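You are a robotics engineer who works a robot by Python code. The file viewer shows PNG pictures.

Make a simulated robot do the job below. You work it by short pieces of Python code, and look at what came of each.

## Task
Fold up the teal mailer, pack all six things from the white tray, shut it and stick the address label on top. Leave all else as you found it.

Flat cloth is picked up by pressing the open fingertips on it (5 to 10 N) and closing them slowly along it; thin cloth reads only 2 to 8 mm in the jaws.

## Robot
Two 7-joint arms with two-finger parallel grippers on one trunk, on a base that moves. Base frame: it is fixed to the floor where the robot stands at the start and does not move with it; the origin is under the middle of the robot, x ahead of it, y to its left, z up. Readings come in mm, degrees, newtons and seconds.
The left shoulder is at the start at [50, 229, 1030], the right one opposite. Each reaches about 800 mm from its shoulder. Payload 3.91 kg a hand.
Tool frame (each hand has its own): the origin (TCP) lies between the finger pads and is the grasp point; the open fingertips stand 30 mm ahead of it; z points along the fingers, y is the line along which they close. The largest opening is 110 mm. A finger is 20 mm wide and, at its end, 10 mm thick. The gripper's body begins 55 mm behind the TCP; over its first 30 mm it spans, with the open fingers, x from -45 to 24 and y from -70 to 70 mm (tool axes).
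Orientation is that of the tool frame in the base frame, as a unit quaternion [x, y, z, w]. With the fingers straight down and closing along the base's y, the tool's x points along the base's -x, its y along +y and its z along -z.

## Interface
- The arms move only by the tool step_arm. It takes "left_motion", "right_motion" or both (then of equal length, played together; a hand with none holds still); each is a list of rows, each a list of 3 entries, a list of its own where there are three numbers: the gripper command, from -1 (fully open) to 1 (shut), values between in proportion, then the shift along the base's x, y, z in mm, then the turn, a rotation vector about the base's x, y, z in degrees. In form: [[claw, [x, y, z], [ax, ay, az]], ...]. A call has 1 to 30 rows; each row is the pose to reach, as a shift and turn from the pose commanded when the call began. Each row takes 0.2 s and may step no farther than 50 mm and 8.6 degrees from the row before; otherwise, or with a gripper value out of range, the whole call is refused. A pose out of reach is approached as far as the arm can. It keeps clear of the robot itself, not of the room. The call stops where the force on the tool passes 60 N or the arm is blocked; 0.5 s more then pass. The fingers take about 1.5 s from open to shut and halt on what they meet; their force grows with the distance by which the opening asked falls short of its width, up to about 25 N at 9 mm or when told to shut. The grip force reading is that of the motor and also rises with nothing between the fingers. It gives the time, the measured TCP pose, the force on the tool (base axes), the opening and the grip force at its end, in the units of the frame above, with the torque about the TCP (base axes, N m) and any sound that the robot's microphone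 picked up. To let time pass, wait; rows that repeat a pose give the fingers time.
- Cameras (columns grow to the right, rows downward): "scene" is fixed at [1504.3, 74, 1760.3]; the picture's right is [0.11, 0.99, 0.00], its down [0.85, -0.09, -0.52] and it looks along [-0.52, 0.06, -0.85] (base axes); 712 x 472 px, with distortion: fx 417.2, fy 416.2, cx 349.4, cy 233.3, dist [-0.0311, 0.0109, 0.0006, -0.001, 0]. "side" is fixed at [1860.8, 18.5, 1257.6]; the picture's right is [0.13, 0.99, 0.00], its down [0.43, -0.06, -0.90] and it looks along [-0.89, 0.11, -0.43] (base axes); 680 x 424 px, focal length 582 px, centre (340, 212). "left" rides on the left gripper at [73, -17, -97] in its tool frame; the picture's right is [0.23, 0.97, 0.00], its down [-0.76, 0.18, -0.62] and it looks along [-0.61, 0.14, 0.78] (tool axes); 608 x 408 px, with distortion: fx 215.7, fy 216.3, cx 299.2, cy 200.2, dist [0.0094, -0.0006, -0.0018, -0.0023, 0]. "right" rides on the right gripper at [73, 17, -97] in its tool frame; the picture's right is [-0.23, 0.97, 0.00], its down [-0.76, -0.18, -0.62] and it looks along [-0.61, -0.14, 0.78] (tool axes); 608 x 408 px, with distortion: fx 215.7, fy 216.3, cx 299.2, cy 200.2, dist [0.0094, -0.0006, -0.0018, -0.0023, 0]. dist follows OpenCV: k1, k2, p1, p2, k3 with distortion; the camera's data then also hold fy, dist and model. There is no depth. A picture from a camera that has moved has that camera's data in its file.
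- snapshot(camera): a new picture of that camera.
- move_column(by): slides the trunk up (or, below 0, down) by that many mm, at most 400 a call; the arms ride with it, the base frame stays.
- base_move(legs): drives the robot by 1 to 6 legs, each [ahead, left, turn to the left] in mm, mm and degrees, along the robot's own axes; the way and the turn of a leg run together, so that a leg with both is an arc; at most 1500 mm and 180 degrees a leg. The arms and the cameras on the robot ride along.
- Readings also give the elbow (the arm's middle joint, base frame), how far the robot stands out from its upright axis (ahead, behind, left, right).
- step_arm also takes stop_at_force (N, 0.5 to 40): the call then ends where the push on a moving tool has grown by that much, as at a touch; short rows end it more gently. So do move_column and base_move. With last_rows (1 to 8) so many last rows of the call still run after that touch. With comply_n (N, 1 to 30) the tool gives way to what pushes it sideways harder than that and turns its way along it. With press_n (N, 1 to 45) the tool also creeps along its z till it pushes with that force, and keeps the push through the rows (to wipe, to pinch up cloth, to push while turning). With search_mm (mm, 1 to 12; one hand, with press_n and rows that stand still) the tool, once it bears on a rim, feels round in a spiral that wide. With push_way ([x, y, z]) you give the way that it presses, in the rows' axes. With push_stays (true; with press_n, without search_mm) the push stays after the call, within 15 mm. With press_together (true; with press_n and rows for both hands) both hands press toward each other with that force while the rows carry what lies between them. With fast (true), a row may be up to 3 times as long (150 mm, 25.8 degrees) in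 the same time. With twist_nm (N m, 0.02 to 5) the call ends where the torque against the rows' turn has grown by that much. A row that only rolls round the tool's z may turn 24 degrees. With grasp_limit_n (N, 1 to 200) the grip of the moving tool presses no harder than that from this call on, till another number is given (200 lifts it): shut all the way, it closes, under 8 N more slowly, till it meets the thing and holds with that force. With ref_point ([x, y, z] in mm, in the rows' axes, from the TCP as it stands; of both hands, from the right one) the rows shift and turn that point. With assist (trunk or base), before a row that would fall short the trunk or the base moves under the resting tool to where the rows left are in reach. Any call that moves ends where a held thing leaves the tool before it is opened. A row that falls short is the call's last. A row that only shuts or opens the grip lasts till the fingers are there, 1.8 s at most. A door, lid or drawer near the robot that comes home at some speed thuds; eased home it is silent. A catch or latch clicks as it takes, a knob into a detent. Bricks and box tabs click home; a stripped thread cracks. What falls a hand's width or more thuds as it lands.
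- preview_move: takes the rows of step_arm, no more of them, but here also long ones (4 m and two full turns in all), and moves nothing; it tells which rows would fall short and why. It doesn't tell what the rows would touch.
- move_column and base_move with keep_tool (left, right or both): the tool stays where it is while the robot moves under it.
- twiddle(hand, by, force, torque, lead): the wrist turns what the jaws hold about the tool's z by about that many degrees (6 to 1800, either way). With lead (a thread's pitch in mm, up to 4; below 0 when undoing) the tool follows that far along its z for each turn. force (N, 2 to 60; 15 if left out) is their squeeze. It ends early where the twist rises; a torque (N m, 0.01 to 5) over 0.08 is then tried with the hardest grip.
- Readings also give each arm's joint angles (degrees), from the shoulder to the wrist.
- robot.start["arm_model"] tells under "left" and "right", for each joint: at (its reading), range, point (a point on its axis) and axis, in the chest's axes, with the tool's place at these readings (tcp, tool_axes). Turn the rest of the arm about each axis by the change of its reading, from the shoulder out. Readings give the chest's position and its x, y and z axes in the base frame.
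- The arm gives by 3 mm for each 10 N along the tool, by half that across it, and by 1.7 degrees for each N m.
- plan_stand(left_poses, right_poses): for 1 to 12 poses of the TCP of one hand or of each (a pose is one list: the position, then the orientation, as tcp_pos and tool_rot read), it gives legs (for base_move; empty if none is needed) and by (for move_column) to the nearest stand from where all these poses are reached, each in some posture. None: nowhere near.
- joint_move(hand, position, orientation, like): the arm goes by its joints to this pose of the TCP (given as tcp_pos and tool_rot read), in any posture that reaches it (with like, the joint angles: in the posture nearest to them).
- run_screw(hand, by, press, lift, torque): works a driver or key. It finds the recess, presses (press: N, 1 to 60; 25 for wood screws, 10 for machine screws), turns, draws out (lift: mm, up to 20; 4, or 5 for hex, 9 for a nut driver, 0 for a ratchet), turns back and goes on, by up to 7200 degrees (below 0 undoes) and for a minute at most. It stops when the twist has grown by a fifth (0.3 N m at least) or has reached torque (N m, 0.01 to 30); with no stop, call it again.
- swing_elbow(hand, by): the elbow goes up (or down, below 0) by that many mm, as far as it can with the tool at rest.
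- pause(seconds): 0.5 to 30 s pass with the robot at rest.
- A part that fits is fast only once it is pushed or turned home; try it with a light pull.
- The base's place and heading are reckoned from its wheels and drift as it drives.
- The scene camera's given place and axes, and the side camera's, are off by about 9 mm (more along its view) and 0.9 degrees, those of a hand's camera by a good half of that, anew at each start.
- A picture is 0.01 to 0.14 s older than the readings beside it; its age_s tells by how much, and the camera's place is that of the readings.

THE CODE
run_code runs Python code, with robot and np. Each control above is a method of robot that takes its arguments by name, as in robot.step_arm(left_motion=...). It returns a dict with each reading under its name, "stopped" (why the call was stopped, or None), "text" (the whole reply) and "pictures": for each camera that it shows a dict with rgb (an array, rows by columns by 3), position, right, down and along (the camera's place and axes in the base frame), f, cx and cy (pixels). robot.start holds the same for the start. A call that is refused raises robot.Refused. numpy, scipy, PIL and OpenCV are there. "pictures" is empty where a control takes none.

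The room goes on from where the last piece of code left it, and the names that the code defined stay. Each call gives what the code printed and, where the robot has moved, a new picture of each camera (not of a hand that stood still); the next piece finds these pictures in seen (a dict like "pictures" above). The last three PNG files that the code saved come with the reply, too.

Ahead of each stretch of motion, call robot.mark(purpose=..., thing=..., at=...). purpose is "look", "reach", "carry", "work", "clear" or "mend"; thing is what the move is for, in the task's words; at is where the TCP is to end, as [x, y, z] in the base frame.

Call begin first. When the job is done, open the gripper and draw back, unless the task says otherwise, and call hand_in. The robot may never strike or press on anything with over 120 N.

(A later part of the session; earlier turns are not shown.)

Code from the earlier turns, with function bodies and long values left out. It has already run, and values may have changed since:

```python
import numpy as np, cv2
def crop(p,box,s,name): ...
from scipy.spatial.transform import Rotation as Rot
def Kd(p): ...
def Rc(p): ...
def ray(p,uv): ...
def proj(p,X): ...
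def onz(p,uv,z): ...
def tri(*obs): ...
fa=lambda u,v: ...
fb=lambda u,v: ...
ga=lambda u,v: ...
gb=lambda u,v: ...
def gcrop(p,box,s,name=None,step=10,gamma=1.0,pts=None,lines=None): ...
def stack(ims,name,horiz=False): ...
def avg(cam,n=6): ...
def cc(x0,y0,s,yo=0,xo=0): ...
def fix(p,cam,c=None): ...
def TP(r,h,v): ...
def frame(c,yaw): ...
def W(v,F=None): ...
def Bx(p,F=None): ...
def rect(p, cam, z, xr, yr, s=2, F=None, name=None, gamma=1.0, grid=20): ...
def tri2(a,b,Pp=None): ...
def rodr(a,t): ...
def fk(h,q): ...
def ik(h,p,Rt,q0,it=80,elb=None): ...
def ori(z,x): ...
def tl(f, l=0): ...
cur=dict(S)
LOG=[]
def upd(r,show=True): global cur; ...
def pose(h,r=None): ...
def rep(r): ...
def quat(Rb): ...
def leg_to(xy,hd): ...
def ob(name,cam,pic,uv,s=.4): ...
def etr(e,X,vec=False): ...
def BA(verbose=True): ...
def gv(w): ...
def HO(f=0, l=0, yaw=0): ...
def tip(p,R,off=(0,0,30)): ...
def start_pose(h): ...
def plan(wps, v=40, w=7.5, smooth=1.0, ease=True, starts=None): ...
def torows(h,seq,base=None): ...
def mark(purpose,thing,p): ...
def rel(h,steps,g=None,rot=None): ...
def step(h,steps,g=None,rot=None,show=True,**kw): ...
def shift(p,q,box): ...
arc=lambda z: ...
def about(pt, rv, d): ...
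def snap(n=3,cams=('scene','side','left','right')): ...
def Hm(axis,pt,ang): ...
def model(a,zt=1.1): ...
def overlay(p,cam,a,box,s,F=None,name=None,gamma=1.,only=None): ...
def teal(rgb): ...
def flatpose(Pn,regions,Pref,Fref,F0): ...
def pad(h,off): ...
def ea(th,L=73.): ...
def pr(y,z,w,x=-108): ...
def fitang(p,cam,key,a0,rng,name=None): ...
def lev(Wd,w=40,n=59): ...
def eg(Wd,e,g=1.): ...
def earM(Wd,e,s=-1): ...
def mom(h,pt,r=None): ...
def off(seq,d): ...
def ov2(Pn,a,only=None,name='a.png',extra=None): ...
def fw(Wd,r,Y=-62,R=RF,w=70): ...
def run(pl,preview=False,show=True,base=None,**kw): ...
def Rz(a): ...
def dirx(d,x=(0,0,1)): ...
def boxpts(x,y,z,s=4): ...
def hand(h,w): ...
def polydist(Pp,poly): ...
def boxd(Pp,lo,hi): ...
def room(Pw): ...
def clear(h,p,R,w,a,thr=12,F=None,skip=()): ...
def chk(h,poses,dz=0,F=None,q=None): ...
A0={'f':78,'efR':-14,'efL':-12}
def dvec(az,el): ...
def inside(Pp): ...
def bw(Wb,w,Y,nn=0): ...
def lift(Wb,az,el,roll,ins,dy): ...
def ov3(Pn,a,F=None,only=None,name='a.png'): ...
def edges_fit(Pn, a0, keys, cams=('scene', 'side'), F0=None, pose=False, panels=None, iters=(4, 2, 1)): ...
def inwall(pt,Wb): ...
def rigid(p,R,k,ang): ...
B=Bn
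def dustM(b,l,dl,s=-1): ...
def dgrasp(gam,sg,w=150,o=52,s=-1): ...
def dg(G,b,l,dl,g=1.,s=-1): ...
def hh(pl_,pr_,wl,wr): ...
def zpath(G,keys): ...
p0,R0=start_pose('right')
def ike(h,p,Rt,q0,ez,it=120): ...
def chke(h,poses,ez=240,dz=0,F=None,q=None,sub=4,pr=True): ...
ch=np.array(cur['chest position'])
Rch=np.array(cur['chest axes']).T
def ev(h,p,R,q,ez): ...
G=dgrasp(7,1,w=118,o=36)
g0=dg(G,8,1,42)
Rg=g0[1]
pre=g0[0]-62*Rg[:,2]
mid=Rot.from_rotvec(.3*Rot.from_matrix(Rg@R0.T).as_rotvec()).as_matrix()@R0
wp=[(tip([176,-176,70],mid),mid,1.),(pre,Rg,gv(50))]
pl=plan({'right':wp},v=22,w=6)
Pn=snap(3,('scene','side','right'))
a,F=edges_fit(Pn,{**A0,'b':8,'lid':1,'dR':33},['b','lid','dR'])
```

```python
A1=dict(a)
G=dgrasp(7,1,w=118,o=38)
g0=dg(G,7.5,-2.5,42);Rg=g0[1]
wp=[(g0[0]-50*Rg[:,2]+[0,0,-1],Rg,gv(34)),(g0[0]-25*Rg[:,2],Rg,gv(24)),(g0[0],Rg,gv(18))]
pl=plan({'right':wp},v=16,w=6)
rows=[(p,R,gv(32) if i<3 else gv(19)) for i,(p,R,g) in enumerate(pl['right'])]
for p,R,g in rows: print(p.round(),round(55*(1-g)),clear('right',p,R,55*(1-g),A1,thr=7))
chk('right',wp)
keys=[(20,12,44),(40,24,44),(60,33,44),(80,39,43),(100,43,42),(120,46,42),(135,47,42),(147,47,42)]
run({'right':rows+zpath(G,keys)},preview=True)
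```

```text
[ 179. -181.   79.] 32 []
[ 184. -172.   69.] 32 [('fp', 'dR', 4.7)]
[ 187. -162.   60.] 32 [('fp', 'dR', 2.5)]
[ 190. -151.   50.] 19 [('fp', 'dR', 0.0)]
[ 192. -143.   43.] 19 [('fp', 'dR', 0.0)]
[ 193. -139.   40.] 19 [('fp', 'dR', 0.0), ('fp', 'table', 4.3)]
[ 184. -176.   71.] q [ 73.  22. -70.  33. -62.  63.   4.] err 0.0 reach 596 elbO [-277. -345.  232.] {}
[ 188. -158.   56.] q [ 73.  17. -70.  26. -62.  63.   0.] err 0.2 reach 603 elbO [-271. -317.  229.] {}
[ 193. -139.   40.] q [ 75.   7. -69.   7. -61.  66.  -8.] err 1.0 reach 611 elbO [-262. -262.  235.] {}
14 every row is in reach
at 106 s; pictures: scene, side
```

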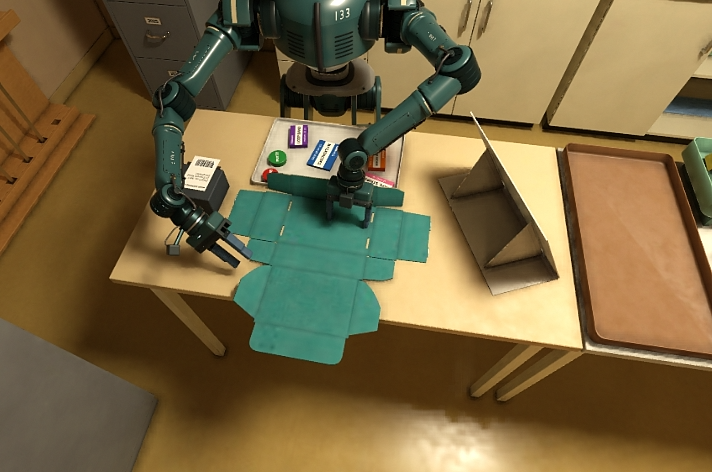

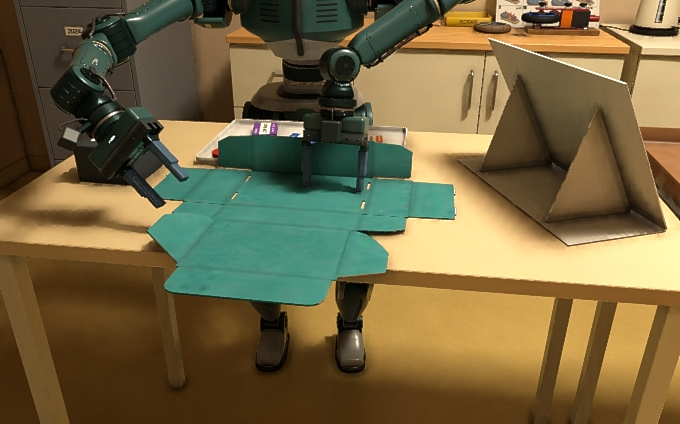

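```python
G=dgrasp(10,1,w=117,o=38)
g0=dg(G,7.5,-2.0,39);Rg=g0[1]
wp=[(g0[0]-48*Rg[:,2],Rg,gv(34)),(g0[0]-25*Rg[:,2],Rg,gv(24)),(g0[0],Rg,gv(18))]
pl=plan({'right':wp},v=14,w=6)
rows=[(p,R,gv(34) if i<4 else gv(19)) for i,(p,R,g) in enumerate(pl['right'])]
for p,R,g in rows: print(p.round(),round(55*(1-g)),clear('right',p,R,55*(1-g),A1,thr=7))
chk('right',wp)
keys=[(20,12,42),(40,24,44),(60,33,44),(80,38,43),(100,42,42),(120,45,41),(135,45,41),(147,45,41)]
ps=zpath(G,keys)
chk('right',[g0]+ps)
print([ (b,[c for c in clear('right',p[0],p[1],3,{**A0,'b':b,'lid':L-b,'dR':d},thr=22,skip=('dR','lid'))]) for (b,L,d),p in zip(keys,ps)])
r=run({'right':rows+ps},preview=True)
```

```text
[ 178. -183.   79.] 34 []
[ 180. -176.   69.] 34 []
[ 183. -169.   61.] 34 [('fp', 'dR', 5.6)]
[ 186. -160.   54.] 34 [('fp', 'dR', 5.7)]
[ 189. -151.   47.] 19 [('fp', 'dR', 0.0)]
[ 191. -144.   41.] 19 [('fp', 'dR', 0.0), ('fp', 'table', 6.1)]
[ 192. -141.   39.] 19 [('fp', 'dR', 0.0), ('fp', 'table', 3.6)]
[ 181. -177.   68.] q [ 70.  26. -69.  41. -61.  58.   4.] err 0.0 reach 585 elbO [-289. -366.  219.] {}
[ 186. -160.   54.] q [ 70.  22. -69.  35. -61.  57.   2.] err 0.1 reach 594 elbO [-281. -342.  215.] {}
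[ 192. -141.   39.] q [ 70.  15. -68.  25. -60.  58.  -3.] err 0.0 reach 604 elbO [-273. -308.  214.] {}
[ 192. -141.   39.] q [ 70.  15. -68.  25. -60.  58.  -3.] err 0.1 reach 604 elbO [-273. -309.  214.] {}
[ 184. -139.   60.] q [ 70.  24. -72.  46. -66.  48.   6.] err 0.0 reach 578 elbO [-286. -355.  215.] {}
[ 163. -138.   90.] q [ 70.  35. -77.  67. -76.  34.  16.] err 0.1 reach 529 elbO [-306. -405.  224.] {}
[ 137. -138.  111.] q [ 72.  42. -82.  82. -89.  24.  28.] err 0.0 reach 487 elbO [-323. -436.  236.] {}
[ 108. -139.  121.] q [  72.   46.  -85.   92. -103.   18.   40.] err 0.0 reach 454 elbO [-338. -457.  242.] {}
[  80. -139.  122.] q [  68.   50.  -81.  100. -122.   16.   54.] err 0.0 reach 425 elbO [-357. -471.  230.] {}
[  53. -140.  113.] q [  59.   52.  -75.  105. -135.   16.   60.] err 0.0 reach 402 elbO [-376. -480.  208.] {}
[  38. -140.  101.] q [  54.   52.  -72.  108. -140.   17.   63.] err 0.0 reach 392 elbO [-387. -482.  194.] {'lblock': 91}
[  28. -140.   89.] q [  50.   52.  -70.  109. -144.   17.   64.] err 0.0 reach 388 elbO [-395. -482.  183.] {'lblock': 79}
[(20, []), (40, []), (60, []), (80, []), (100, []), (120, []), (135, []), (147, [])]
15 every row is in reach
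at 106 s; pictures: scene, side
```

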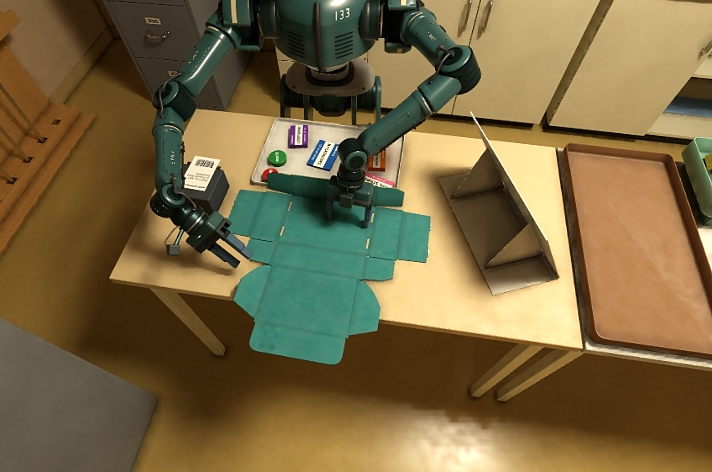

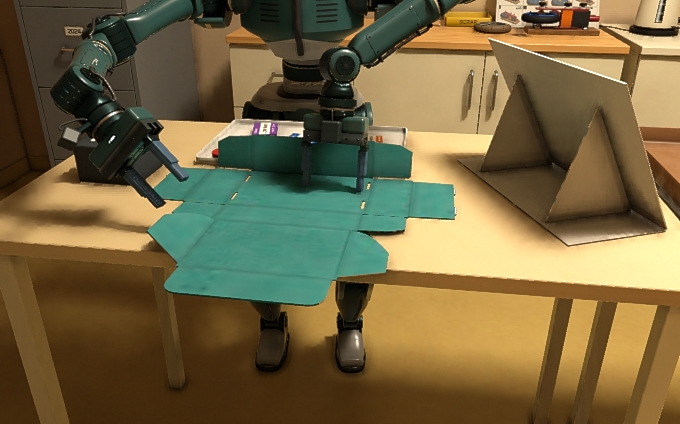

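```python
mark('work','teal mailer (hold the floor down)',start_pose('left')[0])
r=step('left',[[0,0,0]]*5,press_n=36,push_way=[.12,0,-1],push_stays=True)
mark('reach','teal mailer (right dust flap, as a handle for the back wall)',g0[0])
rows=[(p,R,gv(34) if i<4 else gv(21)) for i,(p,R,g) in enumerate(pl['right'])]
rows+=[(g0[0],Rg,1.)]
r=run({'right':rows})
Pn=snap(2,('scene','side','right'))
a,F=edges_fit(Pn,{**A0,'b':7.5,'lid':-2,'dR':39},['b','lid','dR'],pose=True)
stack([overlay(Pn['side'],'side',a,(90,60,470,320),2.2,gamma=.7),overlay(Pn['right'],'right',a,(0,0,608,408),1.6,gamma=.8)],'a.png',True)
```

```text
t 106.7 stopped: None
  left box [-16.9  57.1  33.2] z [0.23, -0.02, -0.97] x [-0.97, 0.09, -0.23] F [-1.1  3.6 36.7] w 89.7 gf 0.1 elb [-219.  274.  355.] q [101, 22, -123, 92, -92, 54, -122]
  right box [ 175.2 -183.9   84.5] z [0.23, 0.74, -0.64] x [0.97, -0.09, 0.24] F [ 0.2 -1.1  1.1] w 50.3 gf 0.0 elb [-150. -418.  229.] q [72, 29, -71, 46, -64, 58, 7]
  > left_mean force: [0.5, 2.2, 32.53]
  > left_still pressing with: 36
  > right_mean force: [-0.17, -0.25, -0.13]
  > left joints allow a turn about the tool's z of: [50.0, -290.0]
  > chest position: [357.6, 127.2, 1129.5]
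  > stops so far: 1
t 109.1 stopped: None
  left box [-16.9  57.   33.2] z [0.22, -0.02, -0.97] x [-0.97, 0.08, -0.22] F [-1.2  3.1 35.3] w 89.7 gf 0.1 elb [-219.  274.  355.] q [102, 22, -123, 92, -92, 54, -122]
  right box [ 191.6 -140.6   40.2] z [0.24, 0.76, -0.6] x [0.97, -0.14, 0.2] F [-1.3 -3.7 -0.3] w 2.2 gf 25.1 elb [-139. -343.  214.] q [70, 15, -68, 24, -60, 58, -3]
  > left_still pressing with: 36
  > right joints allow a turn about the tool's z of: [180.0, -170.0]
  > chest position: [357.8, 126.9, 1129.5]
  > stops so far: 1
{'b': 8.2, 'lid': -2.6, 'dR': 37.6} [ 2.   0.4 -0.4]
at 109 s; pictures: scene, right, side, a.png
```

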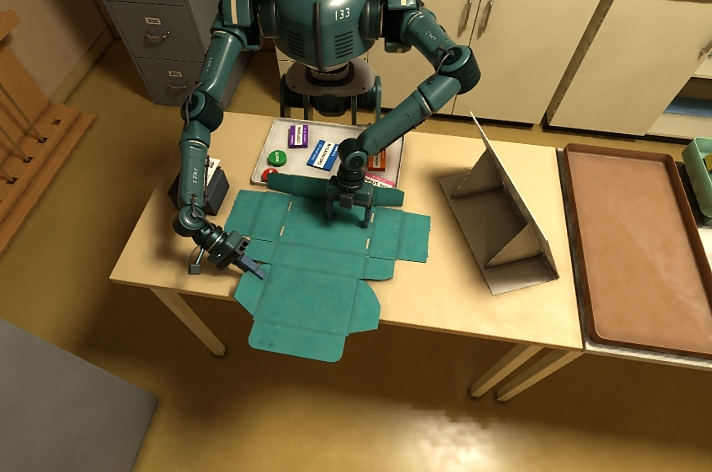

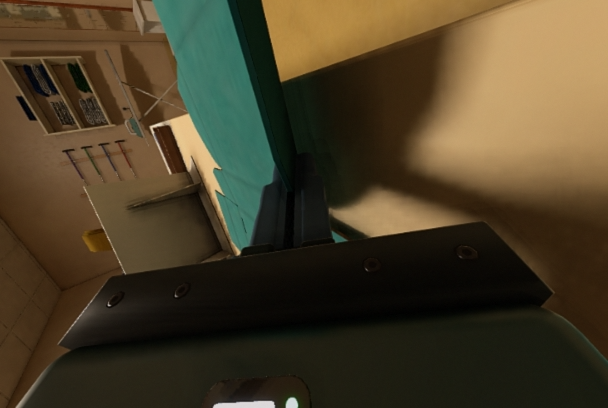

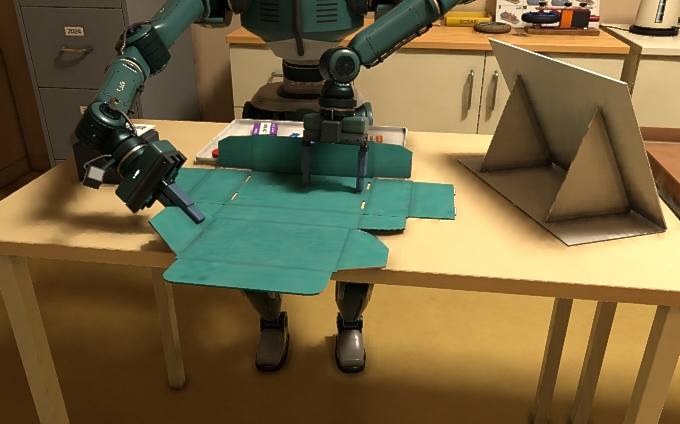

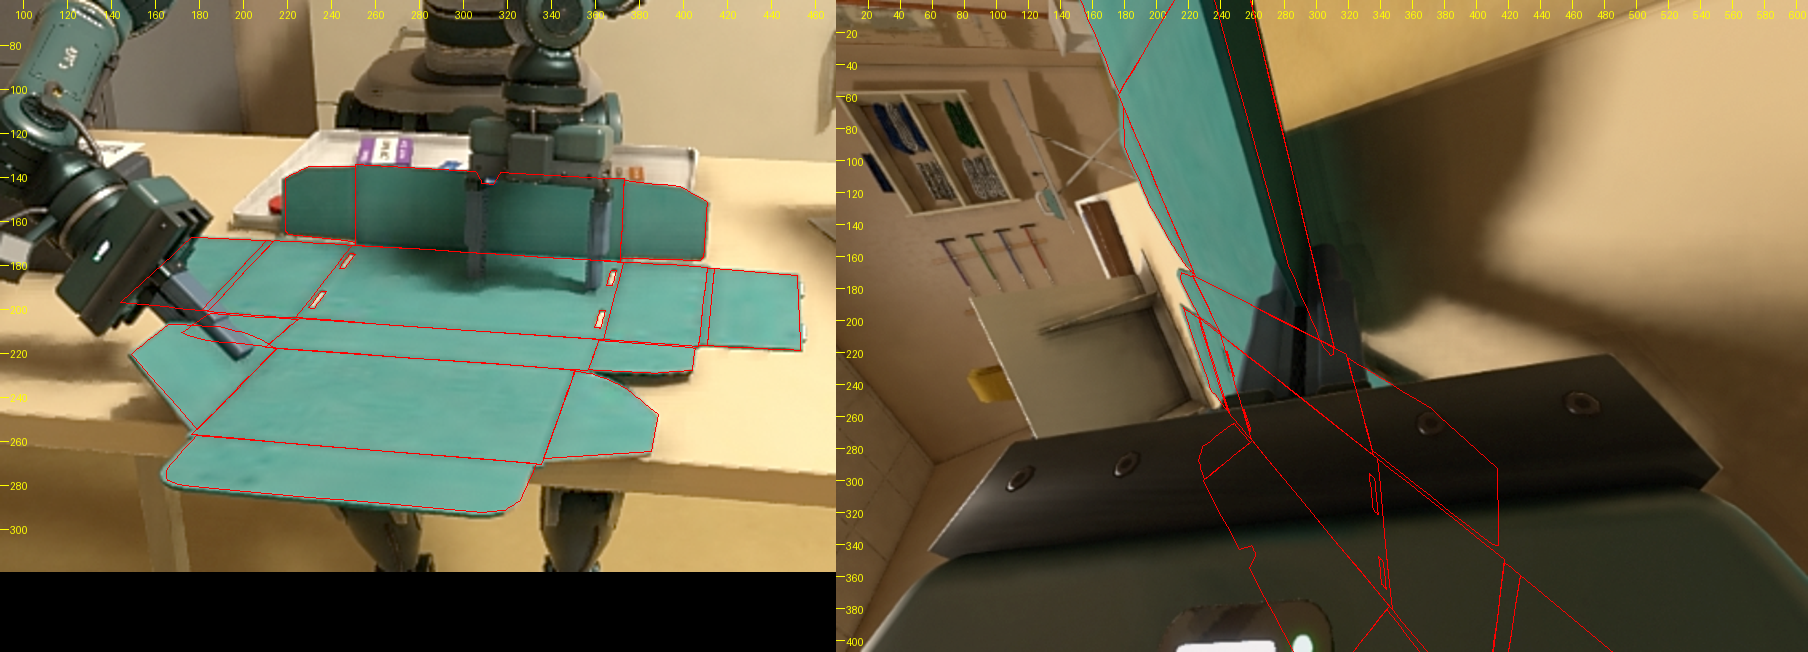

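```python
def zdense(G,keys,db=6):
    K=np.array(keys,float);n=int(np.ceil(abs(K[-1,0]-K[0,0])/db));out=[]
    s=np.ones(n+2);s[0]=.4;s[1]=.8;s[-1]=.35;s[-2]=.7;s=np.cumsum(s)/s.sum()
    o=np.argsort(K[:,0])
    for b in K[0,0]+s*(K[-1,0]-K[0,0]):
        L=np.interp(b,K[o,0],K[o,1]);d=np.interp(b,K[o,0],K[o,2]);out.append(dg(G,b,L-b,d))
    return out
keys=[(7.5,5.5,39),(20,12,42),(40,24,44),(60,33,44),(80,38,43),(92,40.5,42.5)]
rows=zdense(G,keys,6)
mark('work','teal mailer (fold up the back wall)',rows[-1][0])
r=run({'right':rows})
print(cur['right_wrist_torque'],mom('right',[78,0,1]))
Pn=snap(2,('scene','side','right'))
a,F=edges_fit(Pn,{**A0,'b':92,'lid':-51.5,'dR':42.5},['b','lid','dR'],pose=True)
stack([overlay(Pn['side'],'side',a,(90,20,470,280),2.2,gamma=.7),overlay(Pn['right'],'right',a,(0,0,608,408),1.6,gamma=.8)],'a.png',True)
```

```text
t 113.0 stopped: None
  left box [-16.9  55.5  33.2] z [0.22, -0.02, -0.98] x [-0.97, 0.1, -0.22] F [-4.4  1.6 34.4] w 89.7 gf 0.0 elb [-219.  274.  358.] q [101, 22, -123, 92, -91, 54, -123]
  right box [  95.2 -141.9  122.1] z [0.58, 0.71, -0.39] x [0.66, -0.12, 0.75] F [ 5.9 -4.3 -8.4] w 2.4 gf 24.8 elb [-200. -512.  232.] q [68, 48, -81, 96, -118, 18, 49]
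  > left_still pressing with: 36
  > right joints allow a turn about the tool's z of: [190.0, -280.0]
  > chest position: [360.4, 125.4, 1129.3]
  > stops so far: 1
[-0.37, -0.57, -0.34] [-0.145, -0.659, -0.358]
{'b': 82.1, 'lid': -37.8, 'dR': 44.0} [-1.3 -3.8 -3.1]
at 113 s; pictures: scene, right, side, a.png
```

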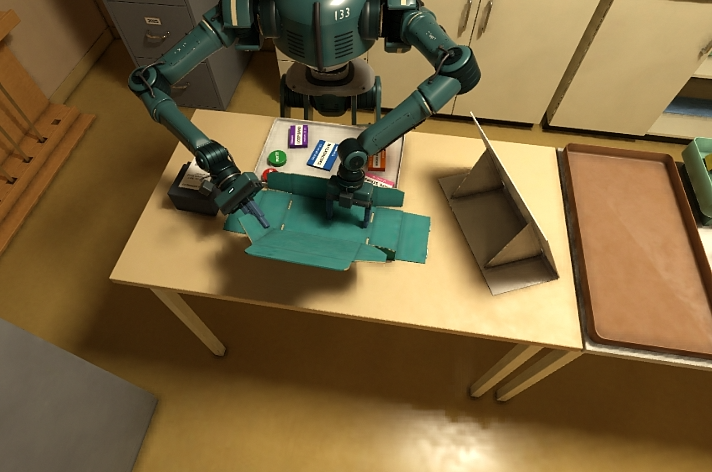

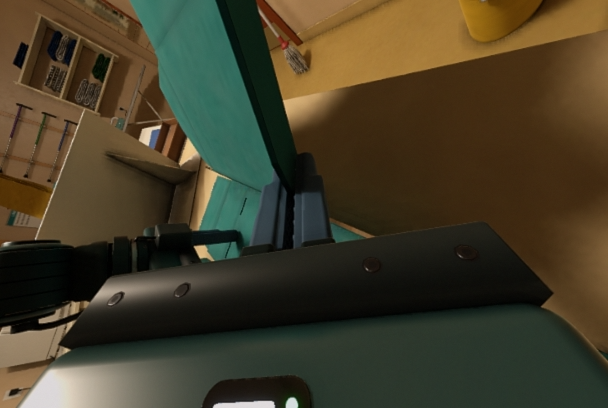

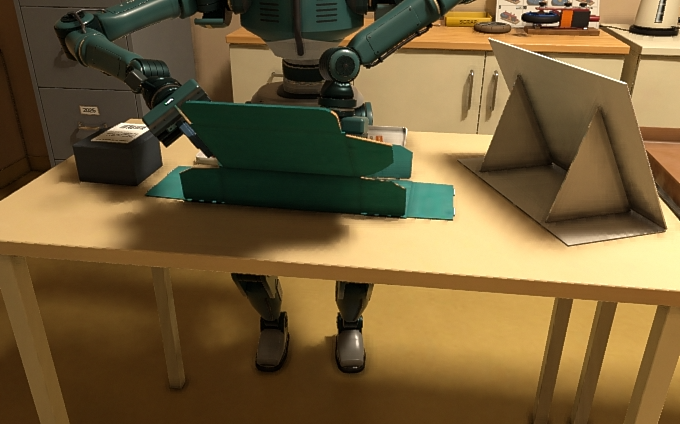

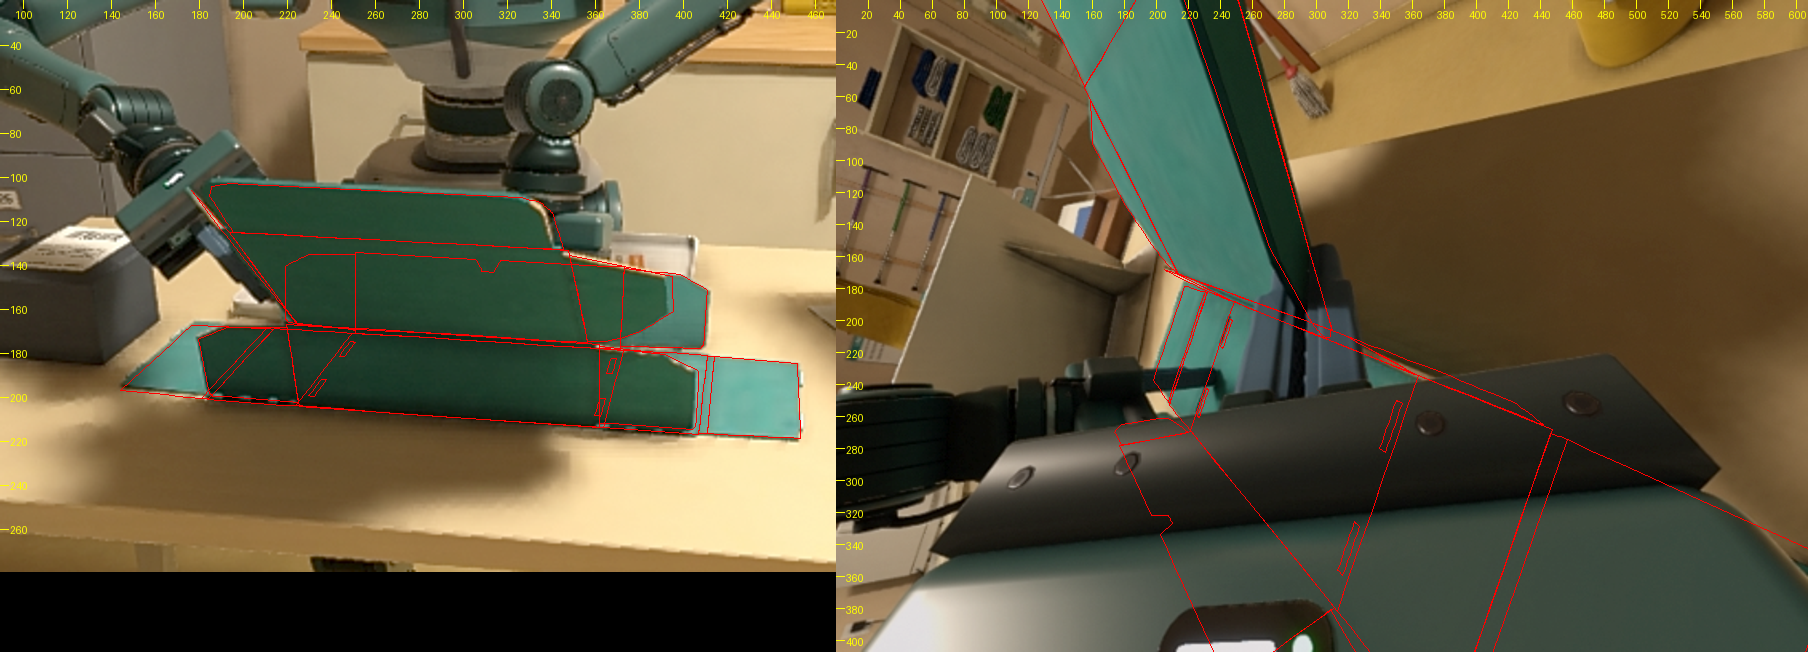

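```python
def mom(h,pt,r=None):
    r=r or LOG[-1];F=np.array(r.get(h+'_mean force',r[h+'_force']))@B['R'];Tq=np.array(r[h+'_wrist_torque'])@B['R'];p,_=start_pose(h)
    return np.round(Tq+np.cross((p-np.array(pt))/1000,F),3).tolist()
base={'right':rows[-1][:2]}
keys=[(92,40.5,42.5),(100,41.5,42),(120,43.5,41),(135,44,41),(146,44,41)]
rows=zdense(G,keys,6)
rows=[(p+np.array([-2.,-1.5,-2.])*min(1,(i+1)/3),R,g) for i,(p,R,g) in enumerate(rows)]
mark('work','teal mailer (fold up the back wall)',rows[-1][0])
r=run({'right':rows},base=base)
print(rows[-1][0],np.array(cur['right_wrist_torque'])@B['R'],mom('right',[78,0,1]))
Pn=snap(2,('scene','side','right','left'))
a,F=edges_fit(Pn,{**A0,'b':142,'lid':-96,'dR':42},['b','lid','dR'],pose=True)
stack([overlay(Pn['side'],'side',a,(90,20,470,280),2.2,F,gamma=.7),overlay(Pn['scene'],'scene',a,(180,130,450,330),3,F,gamma=.7)],'a.png',True)
```

```text
t 115.7 stopped: None
  left box [-17.2  55.4  33.1] z [0.22, -0.02, -0.97] x [-0.97, 0.1, -0.22] F [-2.2  1.1 33.7] w 89.7 gf 0.1 elb [-219.  274.  358.] q [101, 22, -123, 92, -92, 54, -123]
  right box [  30.1 -142.2   97.2] z [0.58, 0.74, -0.33] x [0.61, -0.13, 0.78] F [ 4.4 -7.2  8.9] w 2.6 gf 25.4 elb [-245. -535.  184.] q [49, 52, -68, 109, -140, 18, 60]
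  > left_still pressing with: 36
  > right joints allow a turn about the tool's z of: [180.0, -260.0]
  > chest position: [357.3, 125.6, 1130.0]
  > stops so far: 1
[  27.5 -141.2   88.2] [-0.2 -0.4  0.1] [-0.813, 0.475, 1.063]
{'b': 135.9, 'lid': -88.4, 'dR': 39.2} [ 0.3 -2.  -3.3]
at 116 s; pictures: scene, right, side, a.png
```

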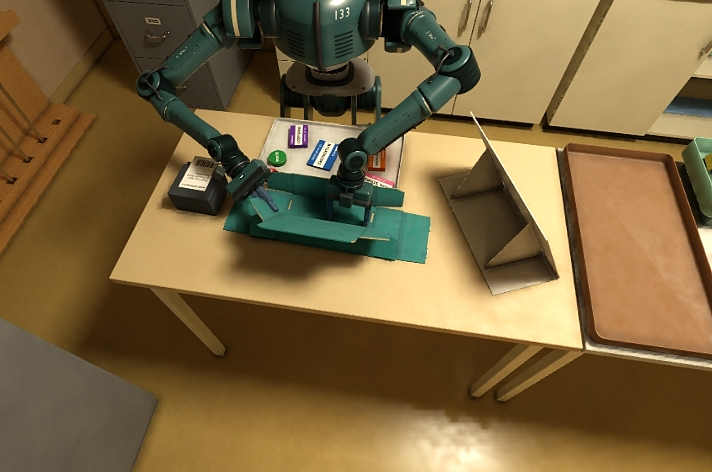

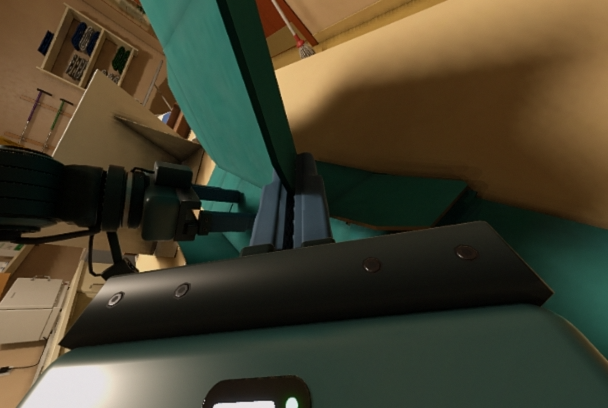

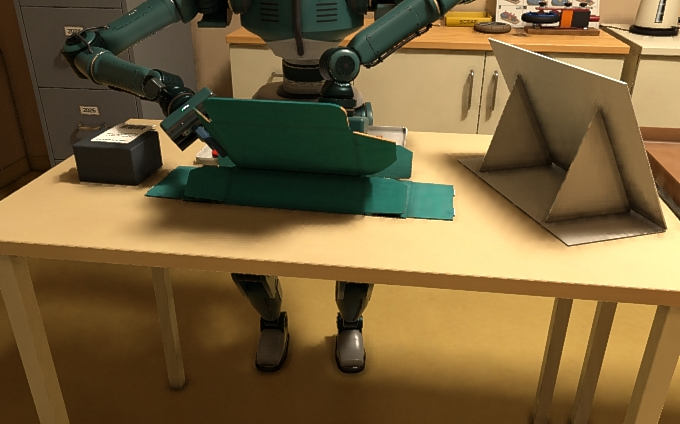

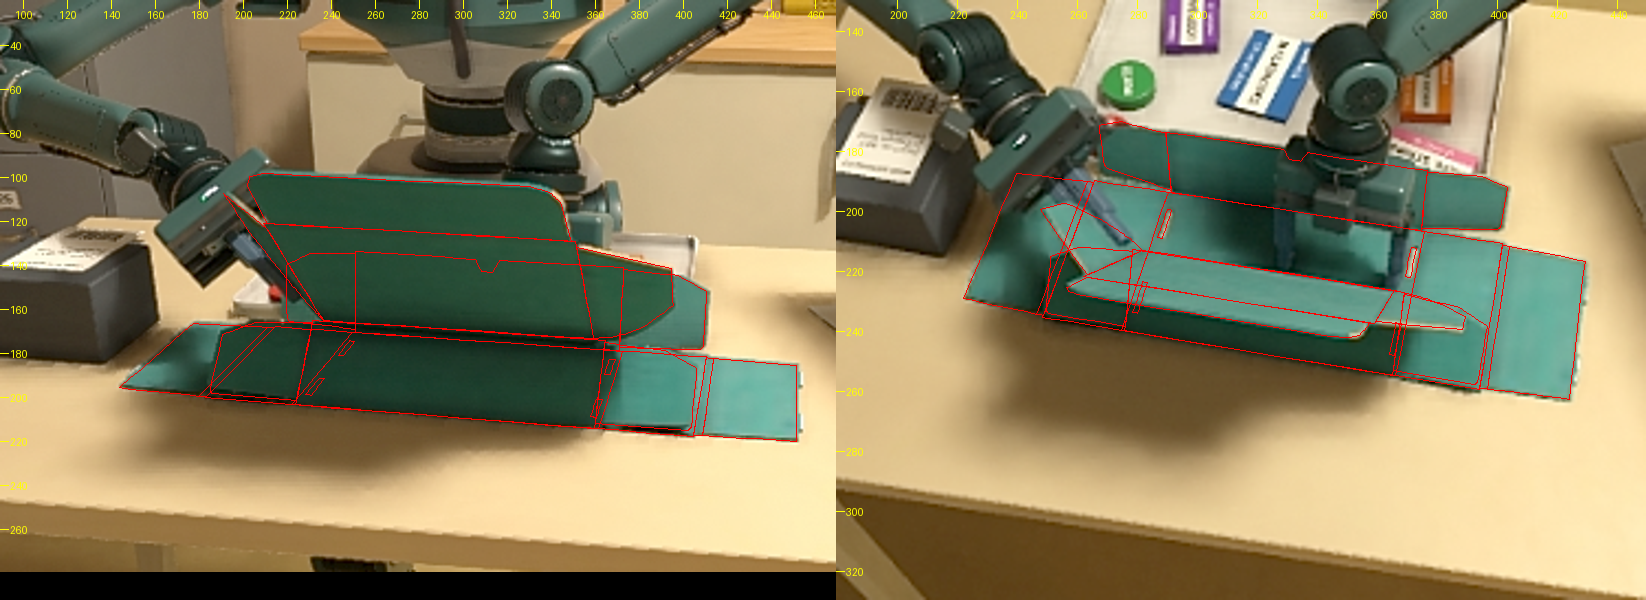

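```python
a2,F=edges_fit(Pn,{**a,'ebL':-8,'ebR':-8},['b','lid','dR','ebL','ebR'],pose=True)
stack([gcrop(Pn['side'],(150,140,450,230),5,gamma=.6),gcrop(Pn['left'],(0,0,608,408),1.5,step=50,gamma=.6)],'a.png',False)
```

```text
{'b': 136.4, 'lid': -88.9, 'dR': 39.0, 'ebL': -5.5, 'ebR': -6.8} [ 0.3 -1.9 -3.5]
at 116 s; pictures: a.png
```

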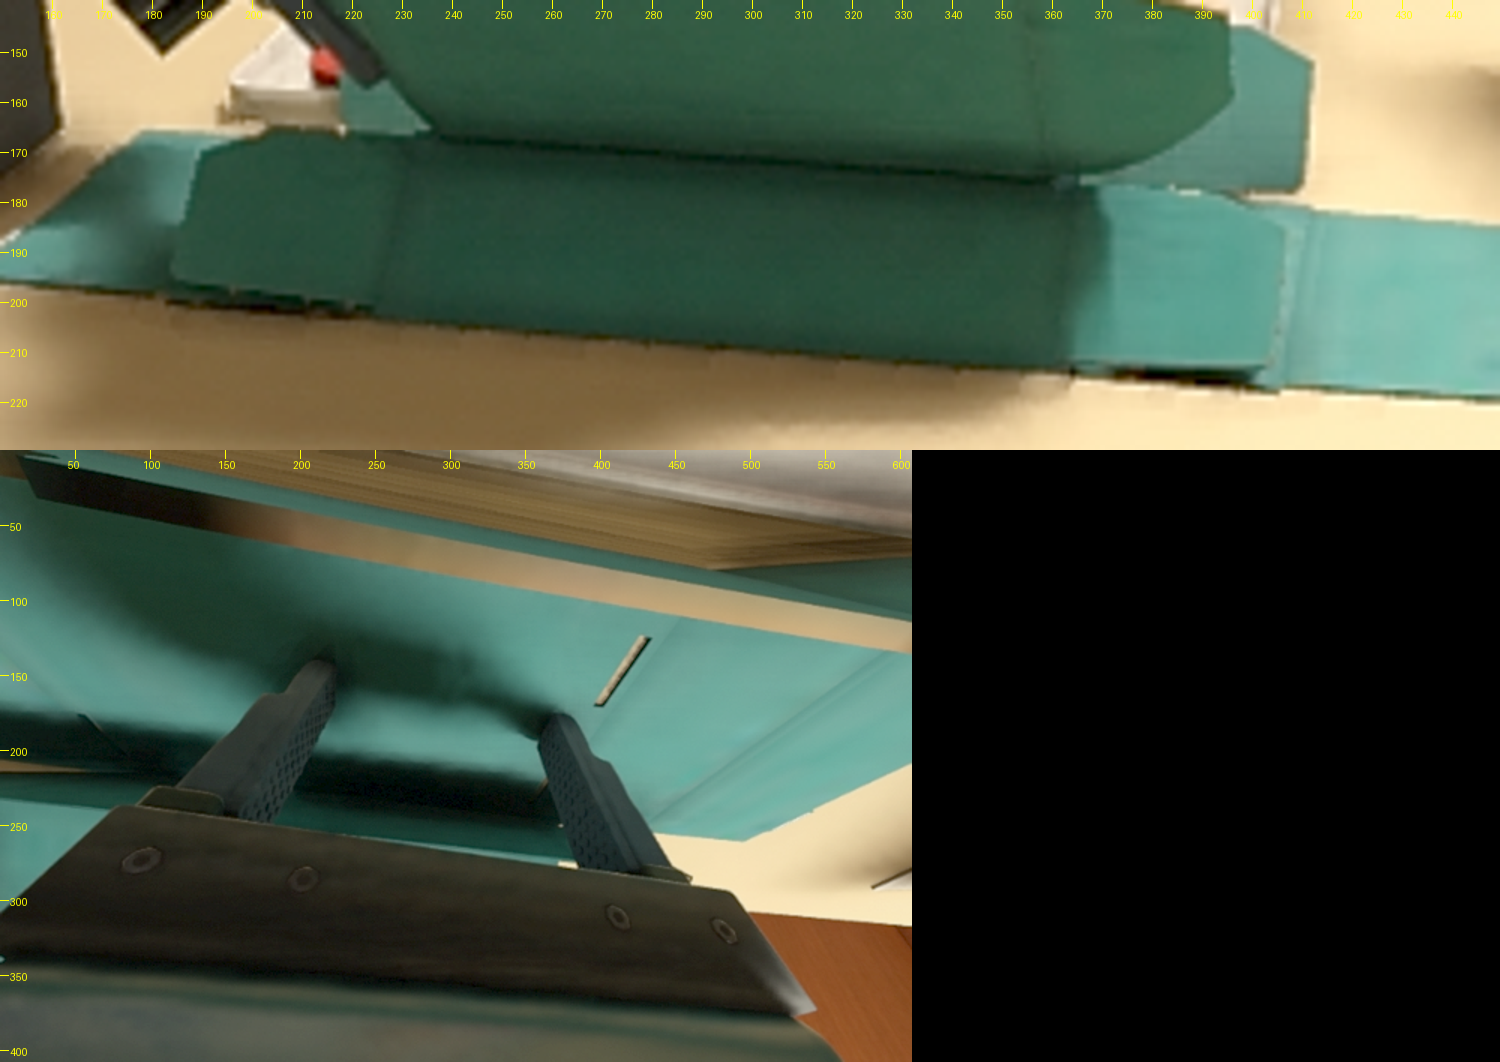

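```python
mark('work','teal mailer (fold up the back wall)',start_pose('right')[0]+[-7,-3,-11])
r=step('right',[[-2.5,-1,-3.5],[-5,-2,-7.5],[-7.5,-3,-11.5],[-8.5,-3.5,-13.5]],stop_at_force=9)
print(np.array(cur['right_wrist_torque'])@B['R'],mom('right',[78,0,1]))
Pn=snap(2,('scene','side'))
a,F=edges_fit(Pn,{**a2,'b':144,'lid':-97,'ebL':-9,'ebR':-9},['b','lid','dR','ebL','ebR'],pose=True)
stack([overlay(Pn['side'],'side',a,(90,20,470,280),2.2,F,gamma=.7),overlay(Pn['scene'],'scene',a,(180,130,450,330),3,F,gamma=.7)],'a.png',True)
```

```text
t 117.3 stopped: stopped in row 4 (right hand): the force on the tool changed by as much as was asked; the commanded pose now lies on the row's line, as far along as the tool got
  left box [-17.2  55.4  33.1] z [0.22, -0.02, -0.97] x [-0.97, 0.1, -0.22] F [-2.9  0.7 34.4] w 89.7 gf 0.0 elb [-220.  274.  356.] q [102, 22, -123, 92, -91, 54, -123]
  right box [  29.  -141.8   98.9] z [0.59, 0.75, -0.31] x [0.58, -0.13, 0.8] F [ 7.  -0.3 -1.2] w 2.5 gf 24.9 elb [-249. -533.  179.] q [48, 53, -67, 109, -143, 17, 61]
  > left_still pressing with: 36
  > right joints allow a turn about the tool's z of: [180.0, -260.0]
  > chest position: [357.5, 126.3, 1129.0]
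  > stops so far: 1
  > stopped in row 4 (right hand): the force on the tool changed by as much as was asked; the commanded pose now lies on the row's line, as far along as the tool got
[-0.2 -0.5 -0.1] [-0.031, 0.119, 0.92]
{'b': 135.2, 'lid': -85.8, 'dR': 38.9, 'ebL': -7.2, 'ebR': -8.9} [-0.1 -1.2 -4. ]
at 117 s; pictures: scene, side, a.png
```

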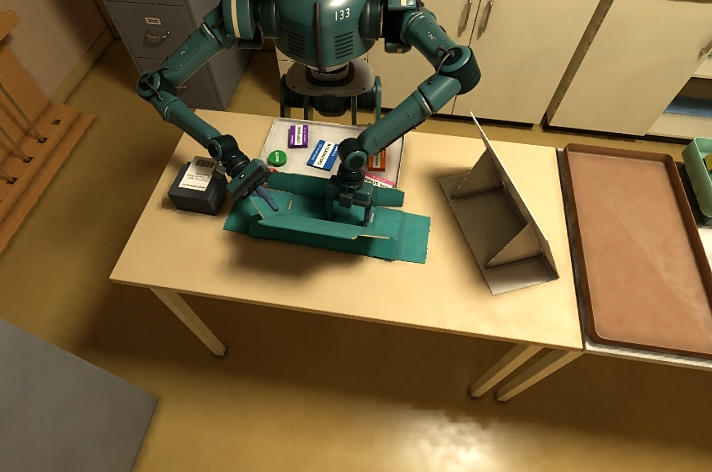

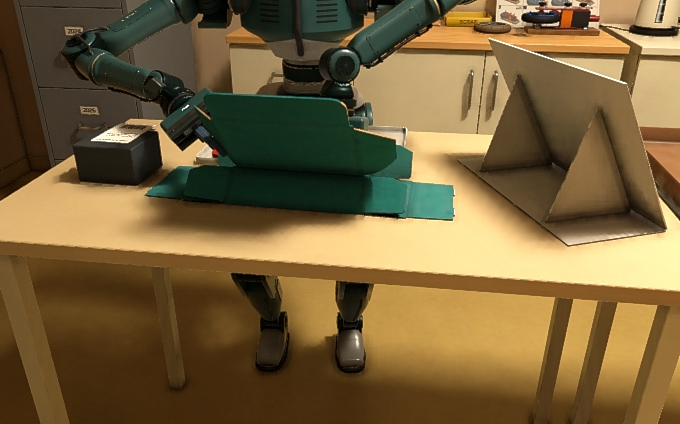

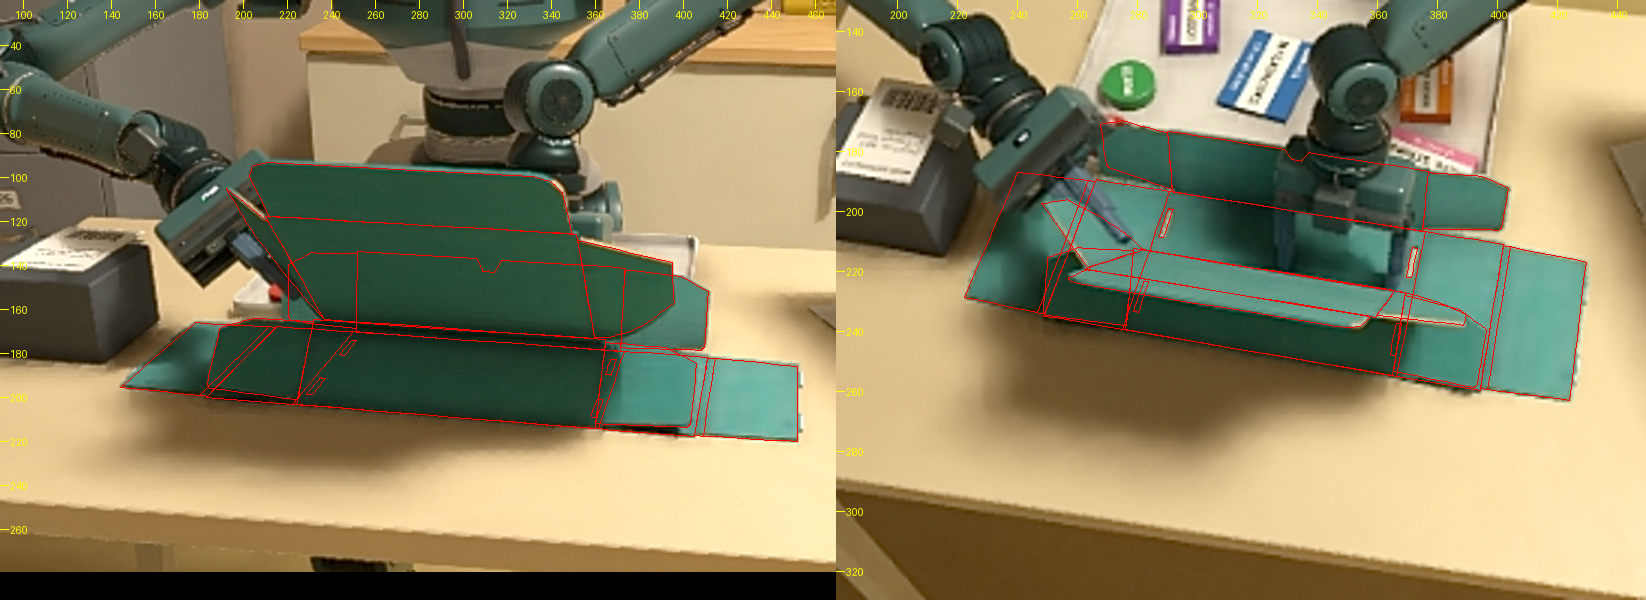

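```python
p,R=start_pose('right');Mh=np.eye(4);Mh[:3,:3]=R;Mh[:3,3]=p
G2=np.linalg.inv(dustM(135.5,-86.5,39))@Mh;print(G2[:3,3],G[:3,3])
keys=[(135.5,49,39),(115,43,39),(95,36,38),(73,28,36)]
rows=zdense(G2,keys,7.5)
pe,Re,_=rows[-1]
rows+=[(pe,Re,gv(30))]
out=plan({'right':[(pe-58*Re[:,2],Re,gv(30))]},v=25,starts={'right':(pe,Re)})['right']
rows+=[(p_,R_,gv(30)) for p_,R_,_ in out]
print(rows[-1][0]);chk('right',rows[::4]+rows[-1:])
mark('work','teal mailer (ease the back wall upright)',pe)
n=len(rows)-len(out)-1
r=run({'right':rows[:n]})
print(np.array(cur['right_wrist_torque'])@B['R'],mom('right',[78,0,1]))
mark('clear','teal mailer (right dust flap)',rows[-1][0])
r=run({'right':rows[n:]},base={'right':rows[n-1][:2]})
Pn=snap(3,('scene','side','right'))
a,F=edges_fit(Pn,{**A0,'b':72,'lid':-46,'dR':33,'ebL':-5,'ebR':-5},['b','lid','dR','ebL','ebR'],pose=True)
stack([overlay(Pn['side'],'side',a,(90,20,470,280),2.2,F,gamma=.7),overlay(Pn['scene'],'scene',a,(180,130,450,350),3,F,gamma=.7)],'a.png',True)
```

```text
[ 189.6 -151.8    2.5] [ 195.  -149.     1.1]
[  96.3 -188.4  138.9]
[  32. -142.  101.] q [  51.   52.  -69.  108. -141.   17.   60.] err 0.0 reach 389 elbO [-396. -483.  186.] {'lblock': 87}
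[  67. -142.  117.] q [  70.   51.  -85.  100. -113.   15.   50.] err 0.0 reach 422 elbO [-361. -476.  240.] {}
[ 110. -143.  115.] q [ 75.  45. -87.  85. -70.  22.  16.] err 0.0 reach 476 elbO [-335. -452.  250.] {}
[ 116. -152.  117.] q [ 74.  45. -84.  82. -65.  26.  12.] err 0.0 reach 485 elbO [-336. -452.  246.] {}
[  96. -188.  139.] q [ 75.  53. -83.  90. -64.  28.  13.] err 0.1 reach 461 elbO [-363. -483.  258.] {}
t 120.0 stopped: None
  left box [-17.2  55.4  33.1] z [0.22, -0.02, -0.97] x [-0.97, 0.1, -0.22] F [-2.3  1.8 35.7] w 89.7 gf 0.1 elb [-222.  273.  357.] q [101, 22, -123, 92, -92, 54, -123]
  right box [ 117.4 -146.5  113.2] z [0.41, 0.78, -0.47] x [0.84, -0.13, 0.52] F [ 1.2 -5.9  3.7] w 2.4 gf 24.9 elb [-184. -488.  234.] q [71, 44, -80, 81, -69, 28, 14]
  > left_still pressing with: 36
  > right joints allow a turn about the tool's z of: [250.0, -190.0]
  > chest position: [357.7, 125.8, 1129.8]
  > stops so far: 1
[-0.1  0.   0.3] [-0.017, 0.03, 0.28]
t 123.3 stopped: None
  left box [-17.   55.5  33.1] z [0.22, -0.02, -0.97] x [-0.97, 0.1, -0.22] F [-2.6  1.4 36.5] w 89.7 gf 0.1 elb [-218.  271.  356.] q [101, 22, -123, 92, -92, 54, -123]
  right box [  93.1 -190.   132.3] z [0.41, 0.78, -0.47] x [0.85, -0.13, 0.52] F [ 0.5  0.3 -0.2] w 30.2 gf 0.1 elb [-212. -529.  247.] q [70, 53, -78, 90, -67, 30, 15]
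  > left_still pressing with: 36
  > right joints allow a turn about the tool's z of: [240.0, -190.0]
  > chest position: [358.0, 126.1, 1129.8]
  > stops so far: 1
{'b': 78.4, 'lid': -55.7, 'dR': 29.5, 'ebL': -13.9, 'ebR': -24.2} [-1.3 -1.4 -2.4]
at 123 s; pictures: scene, right, side, a.png
```

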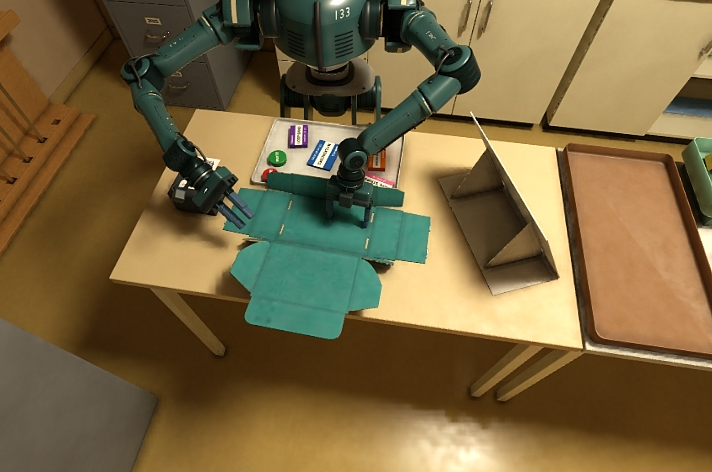

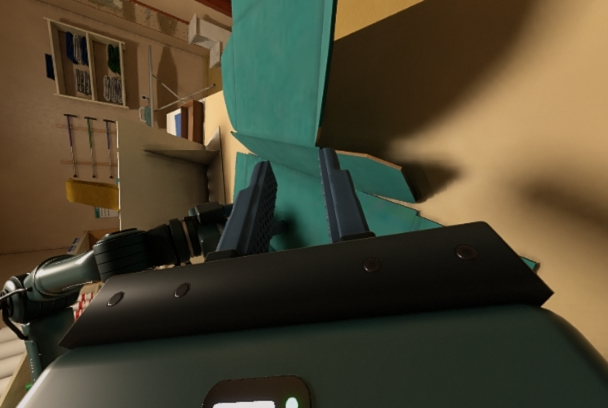

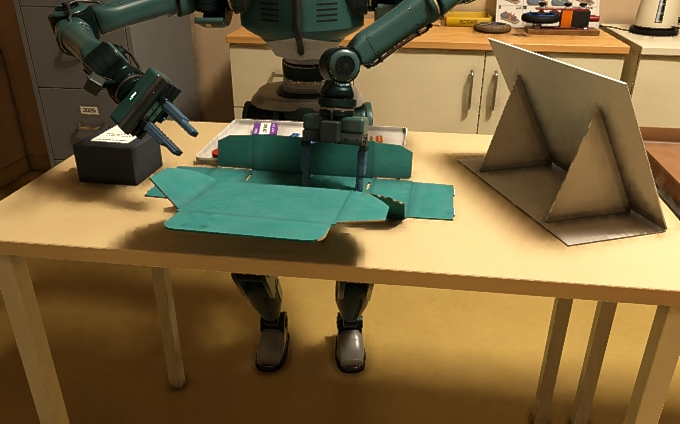

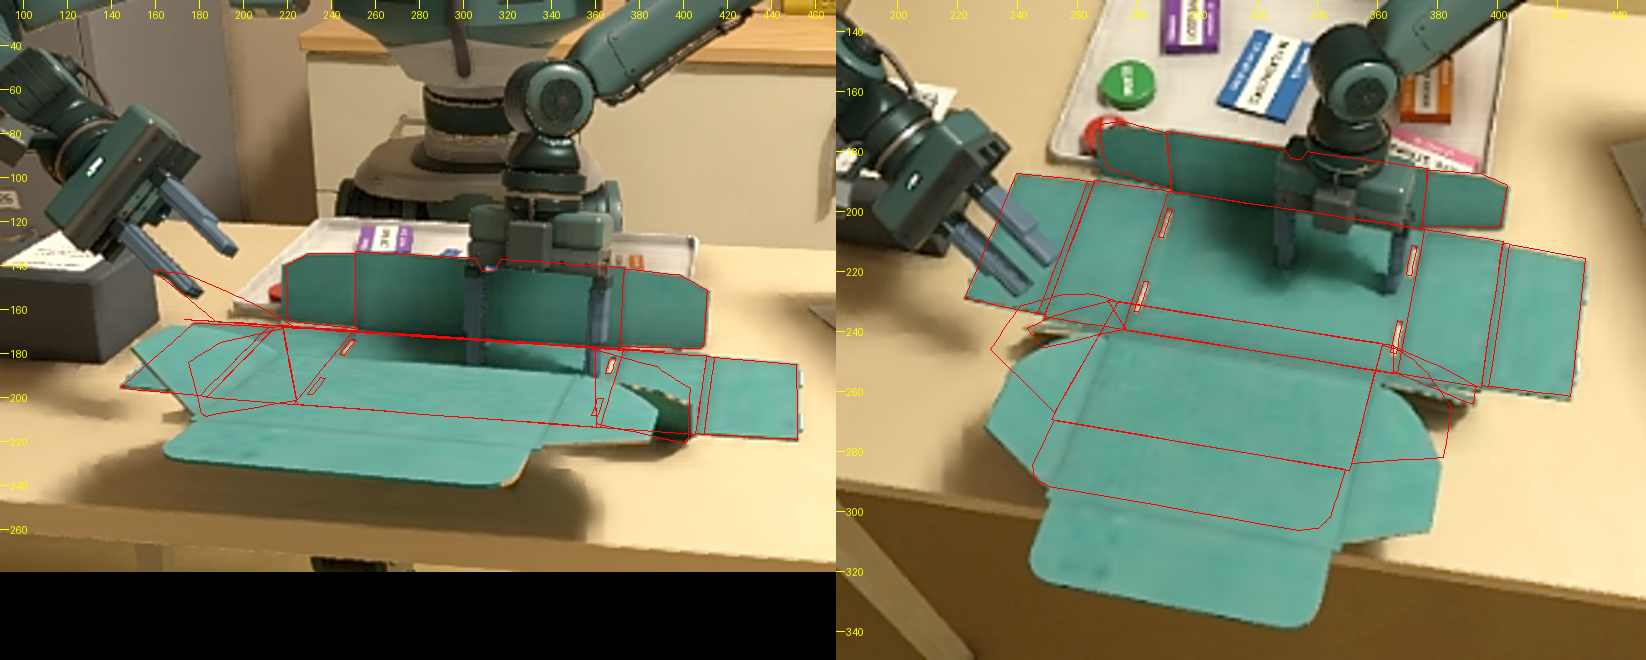

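```python
a,F=edges_fit(Pn,{**A0,'b':60,'lid':-53,'dR':31,'ebL':-7,'ebR':-7},['b','lid','dR','t','dL'],pose=True)
a,F=edges_fit(Pn,a,['b','lid','ebL','ebR','f','efL','efR'],pose=True,iters=(2,1))
stack([overlay(Pn['scene'],'scene',a,(180,130,450,350),3,F,gamma=.7),overlay(Pn['right'],'right',a,(150,0,560,300),2.4,F,gamma=.7)],'a.png',True)
```

```text
{'b': 57.9, 'lid': -51.8, 'dR': 34.6, 't': 1.4, 'dL': 2.2} [ 3.1 -2.  -4. ]
{'b': 57.6, 'lid': -51.4, 'ebL': -3.8, 'ebR': -7.2, 'f': 73.3, 'efL': -13.9, 'efR': -5.9} [ 2.5 -1.7 -4.4]
at 123 s; pictures: a.png
```

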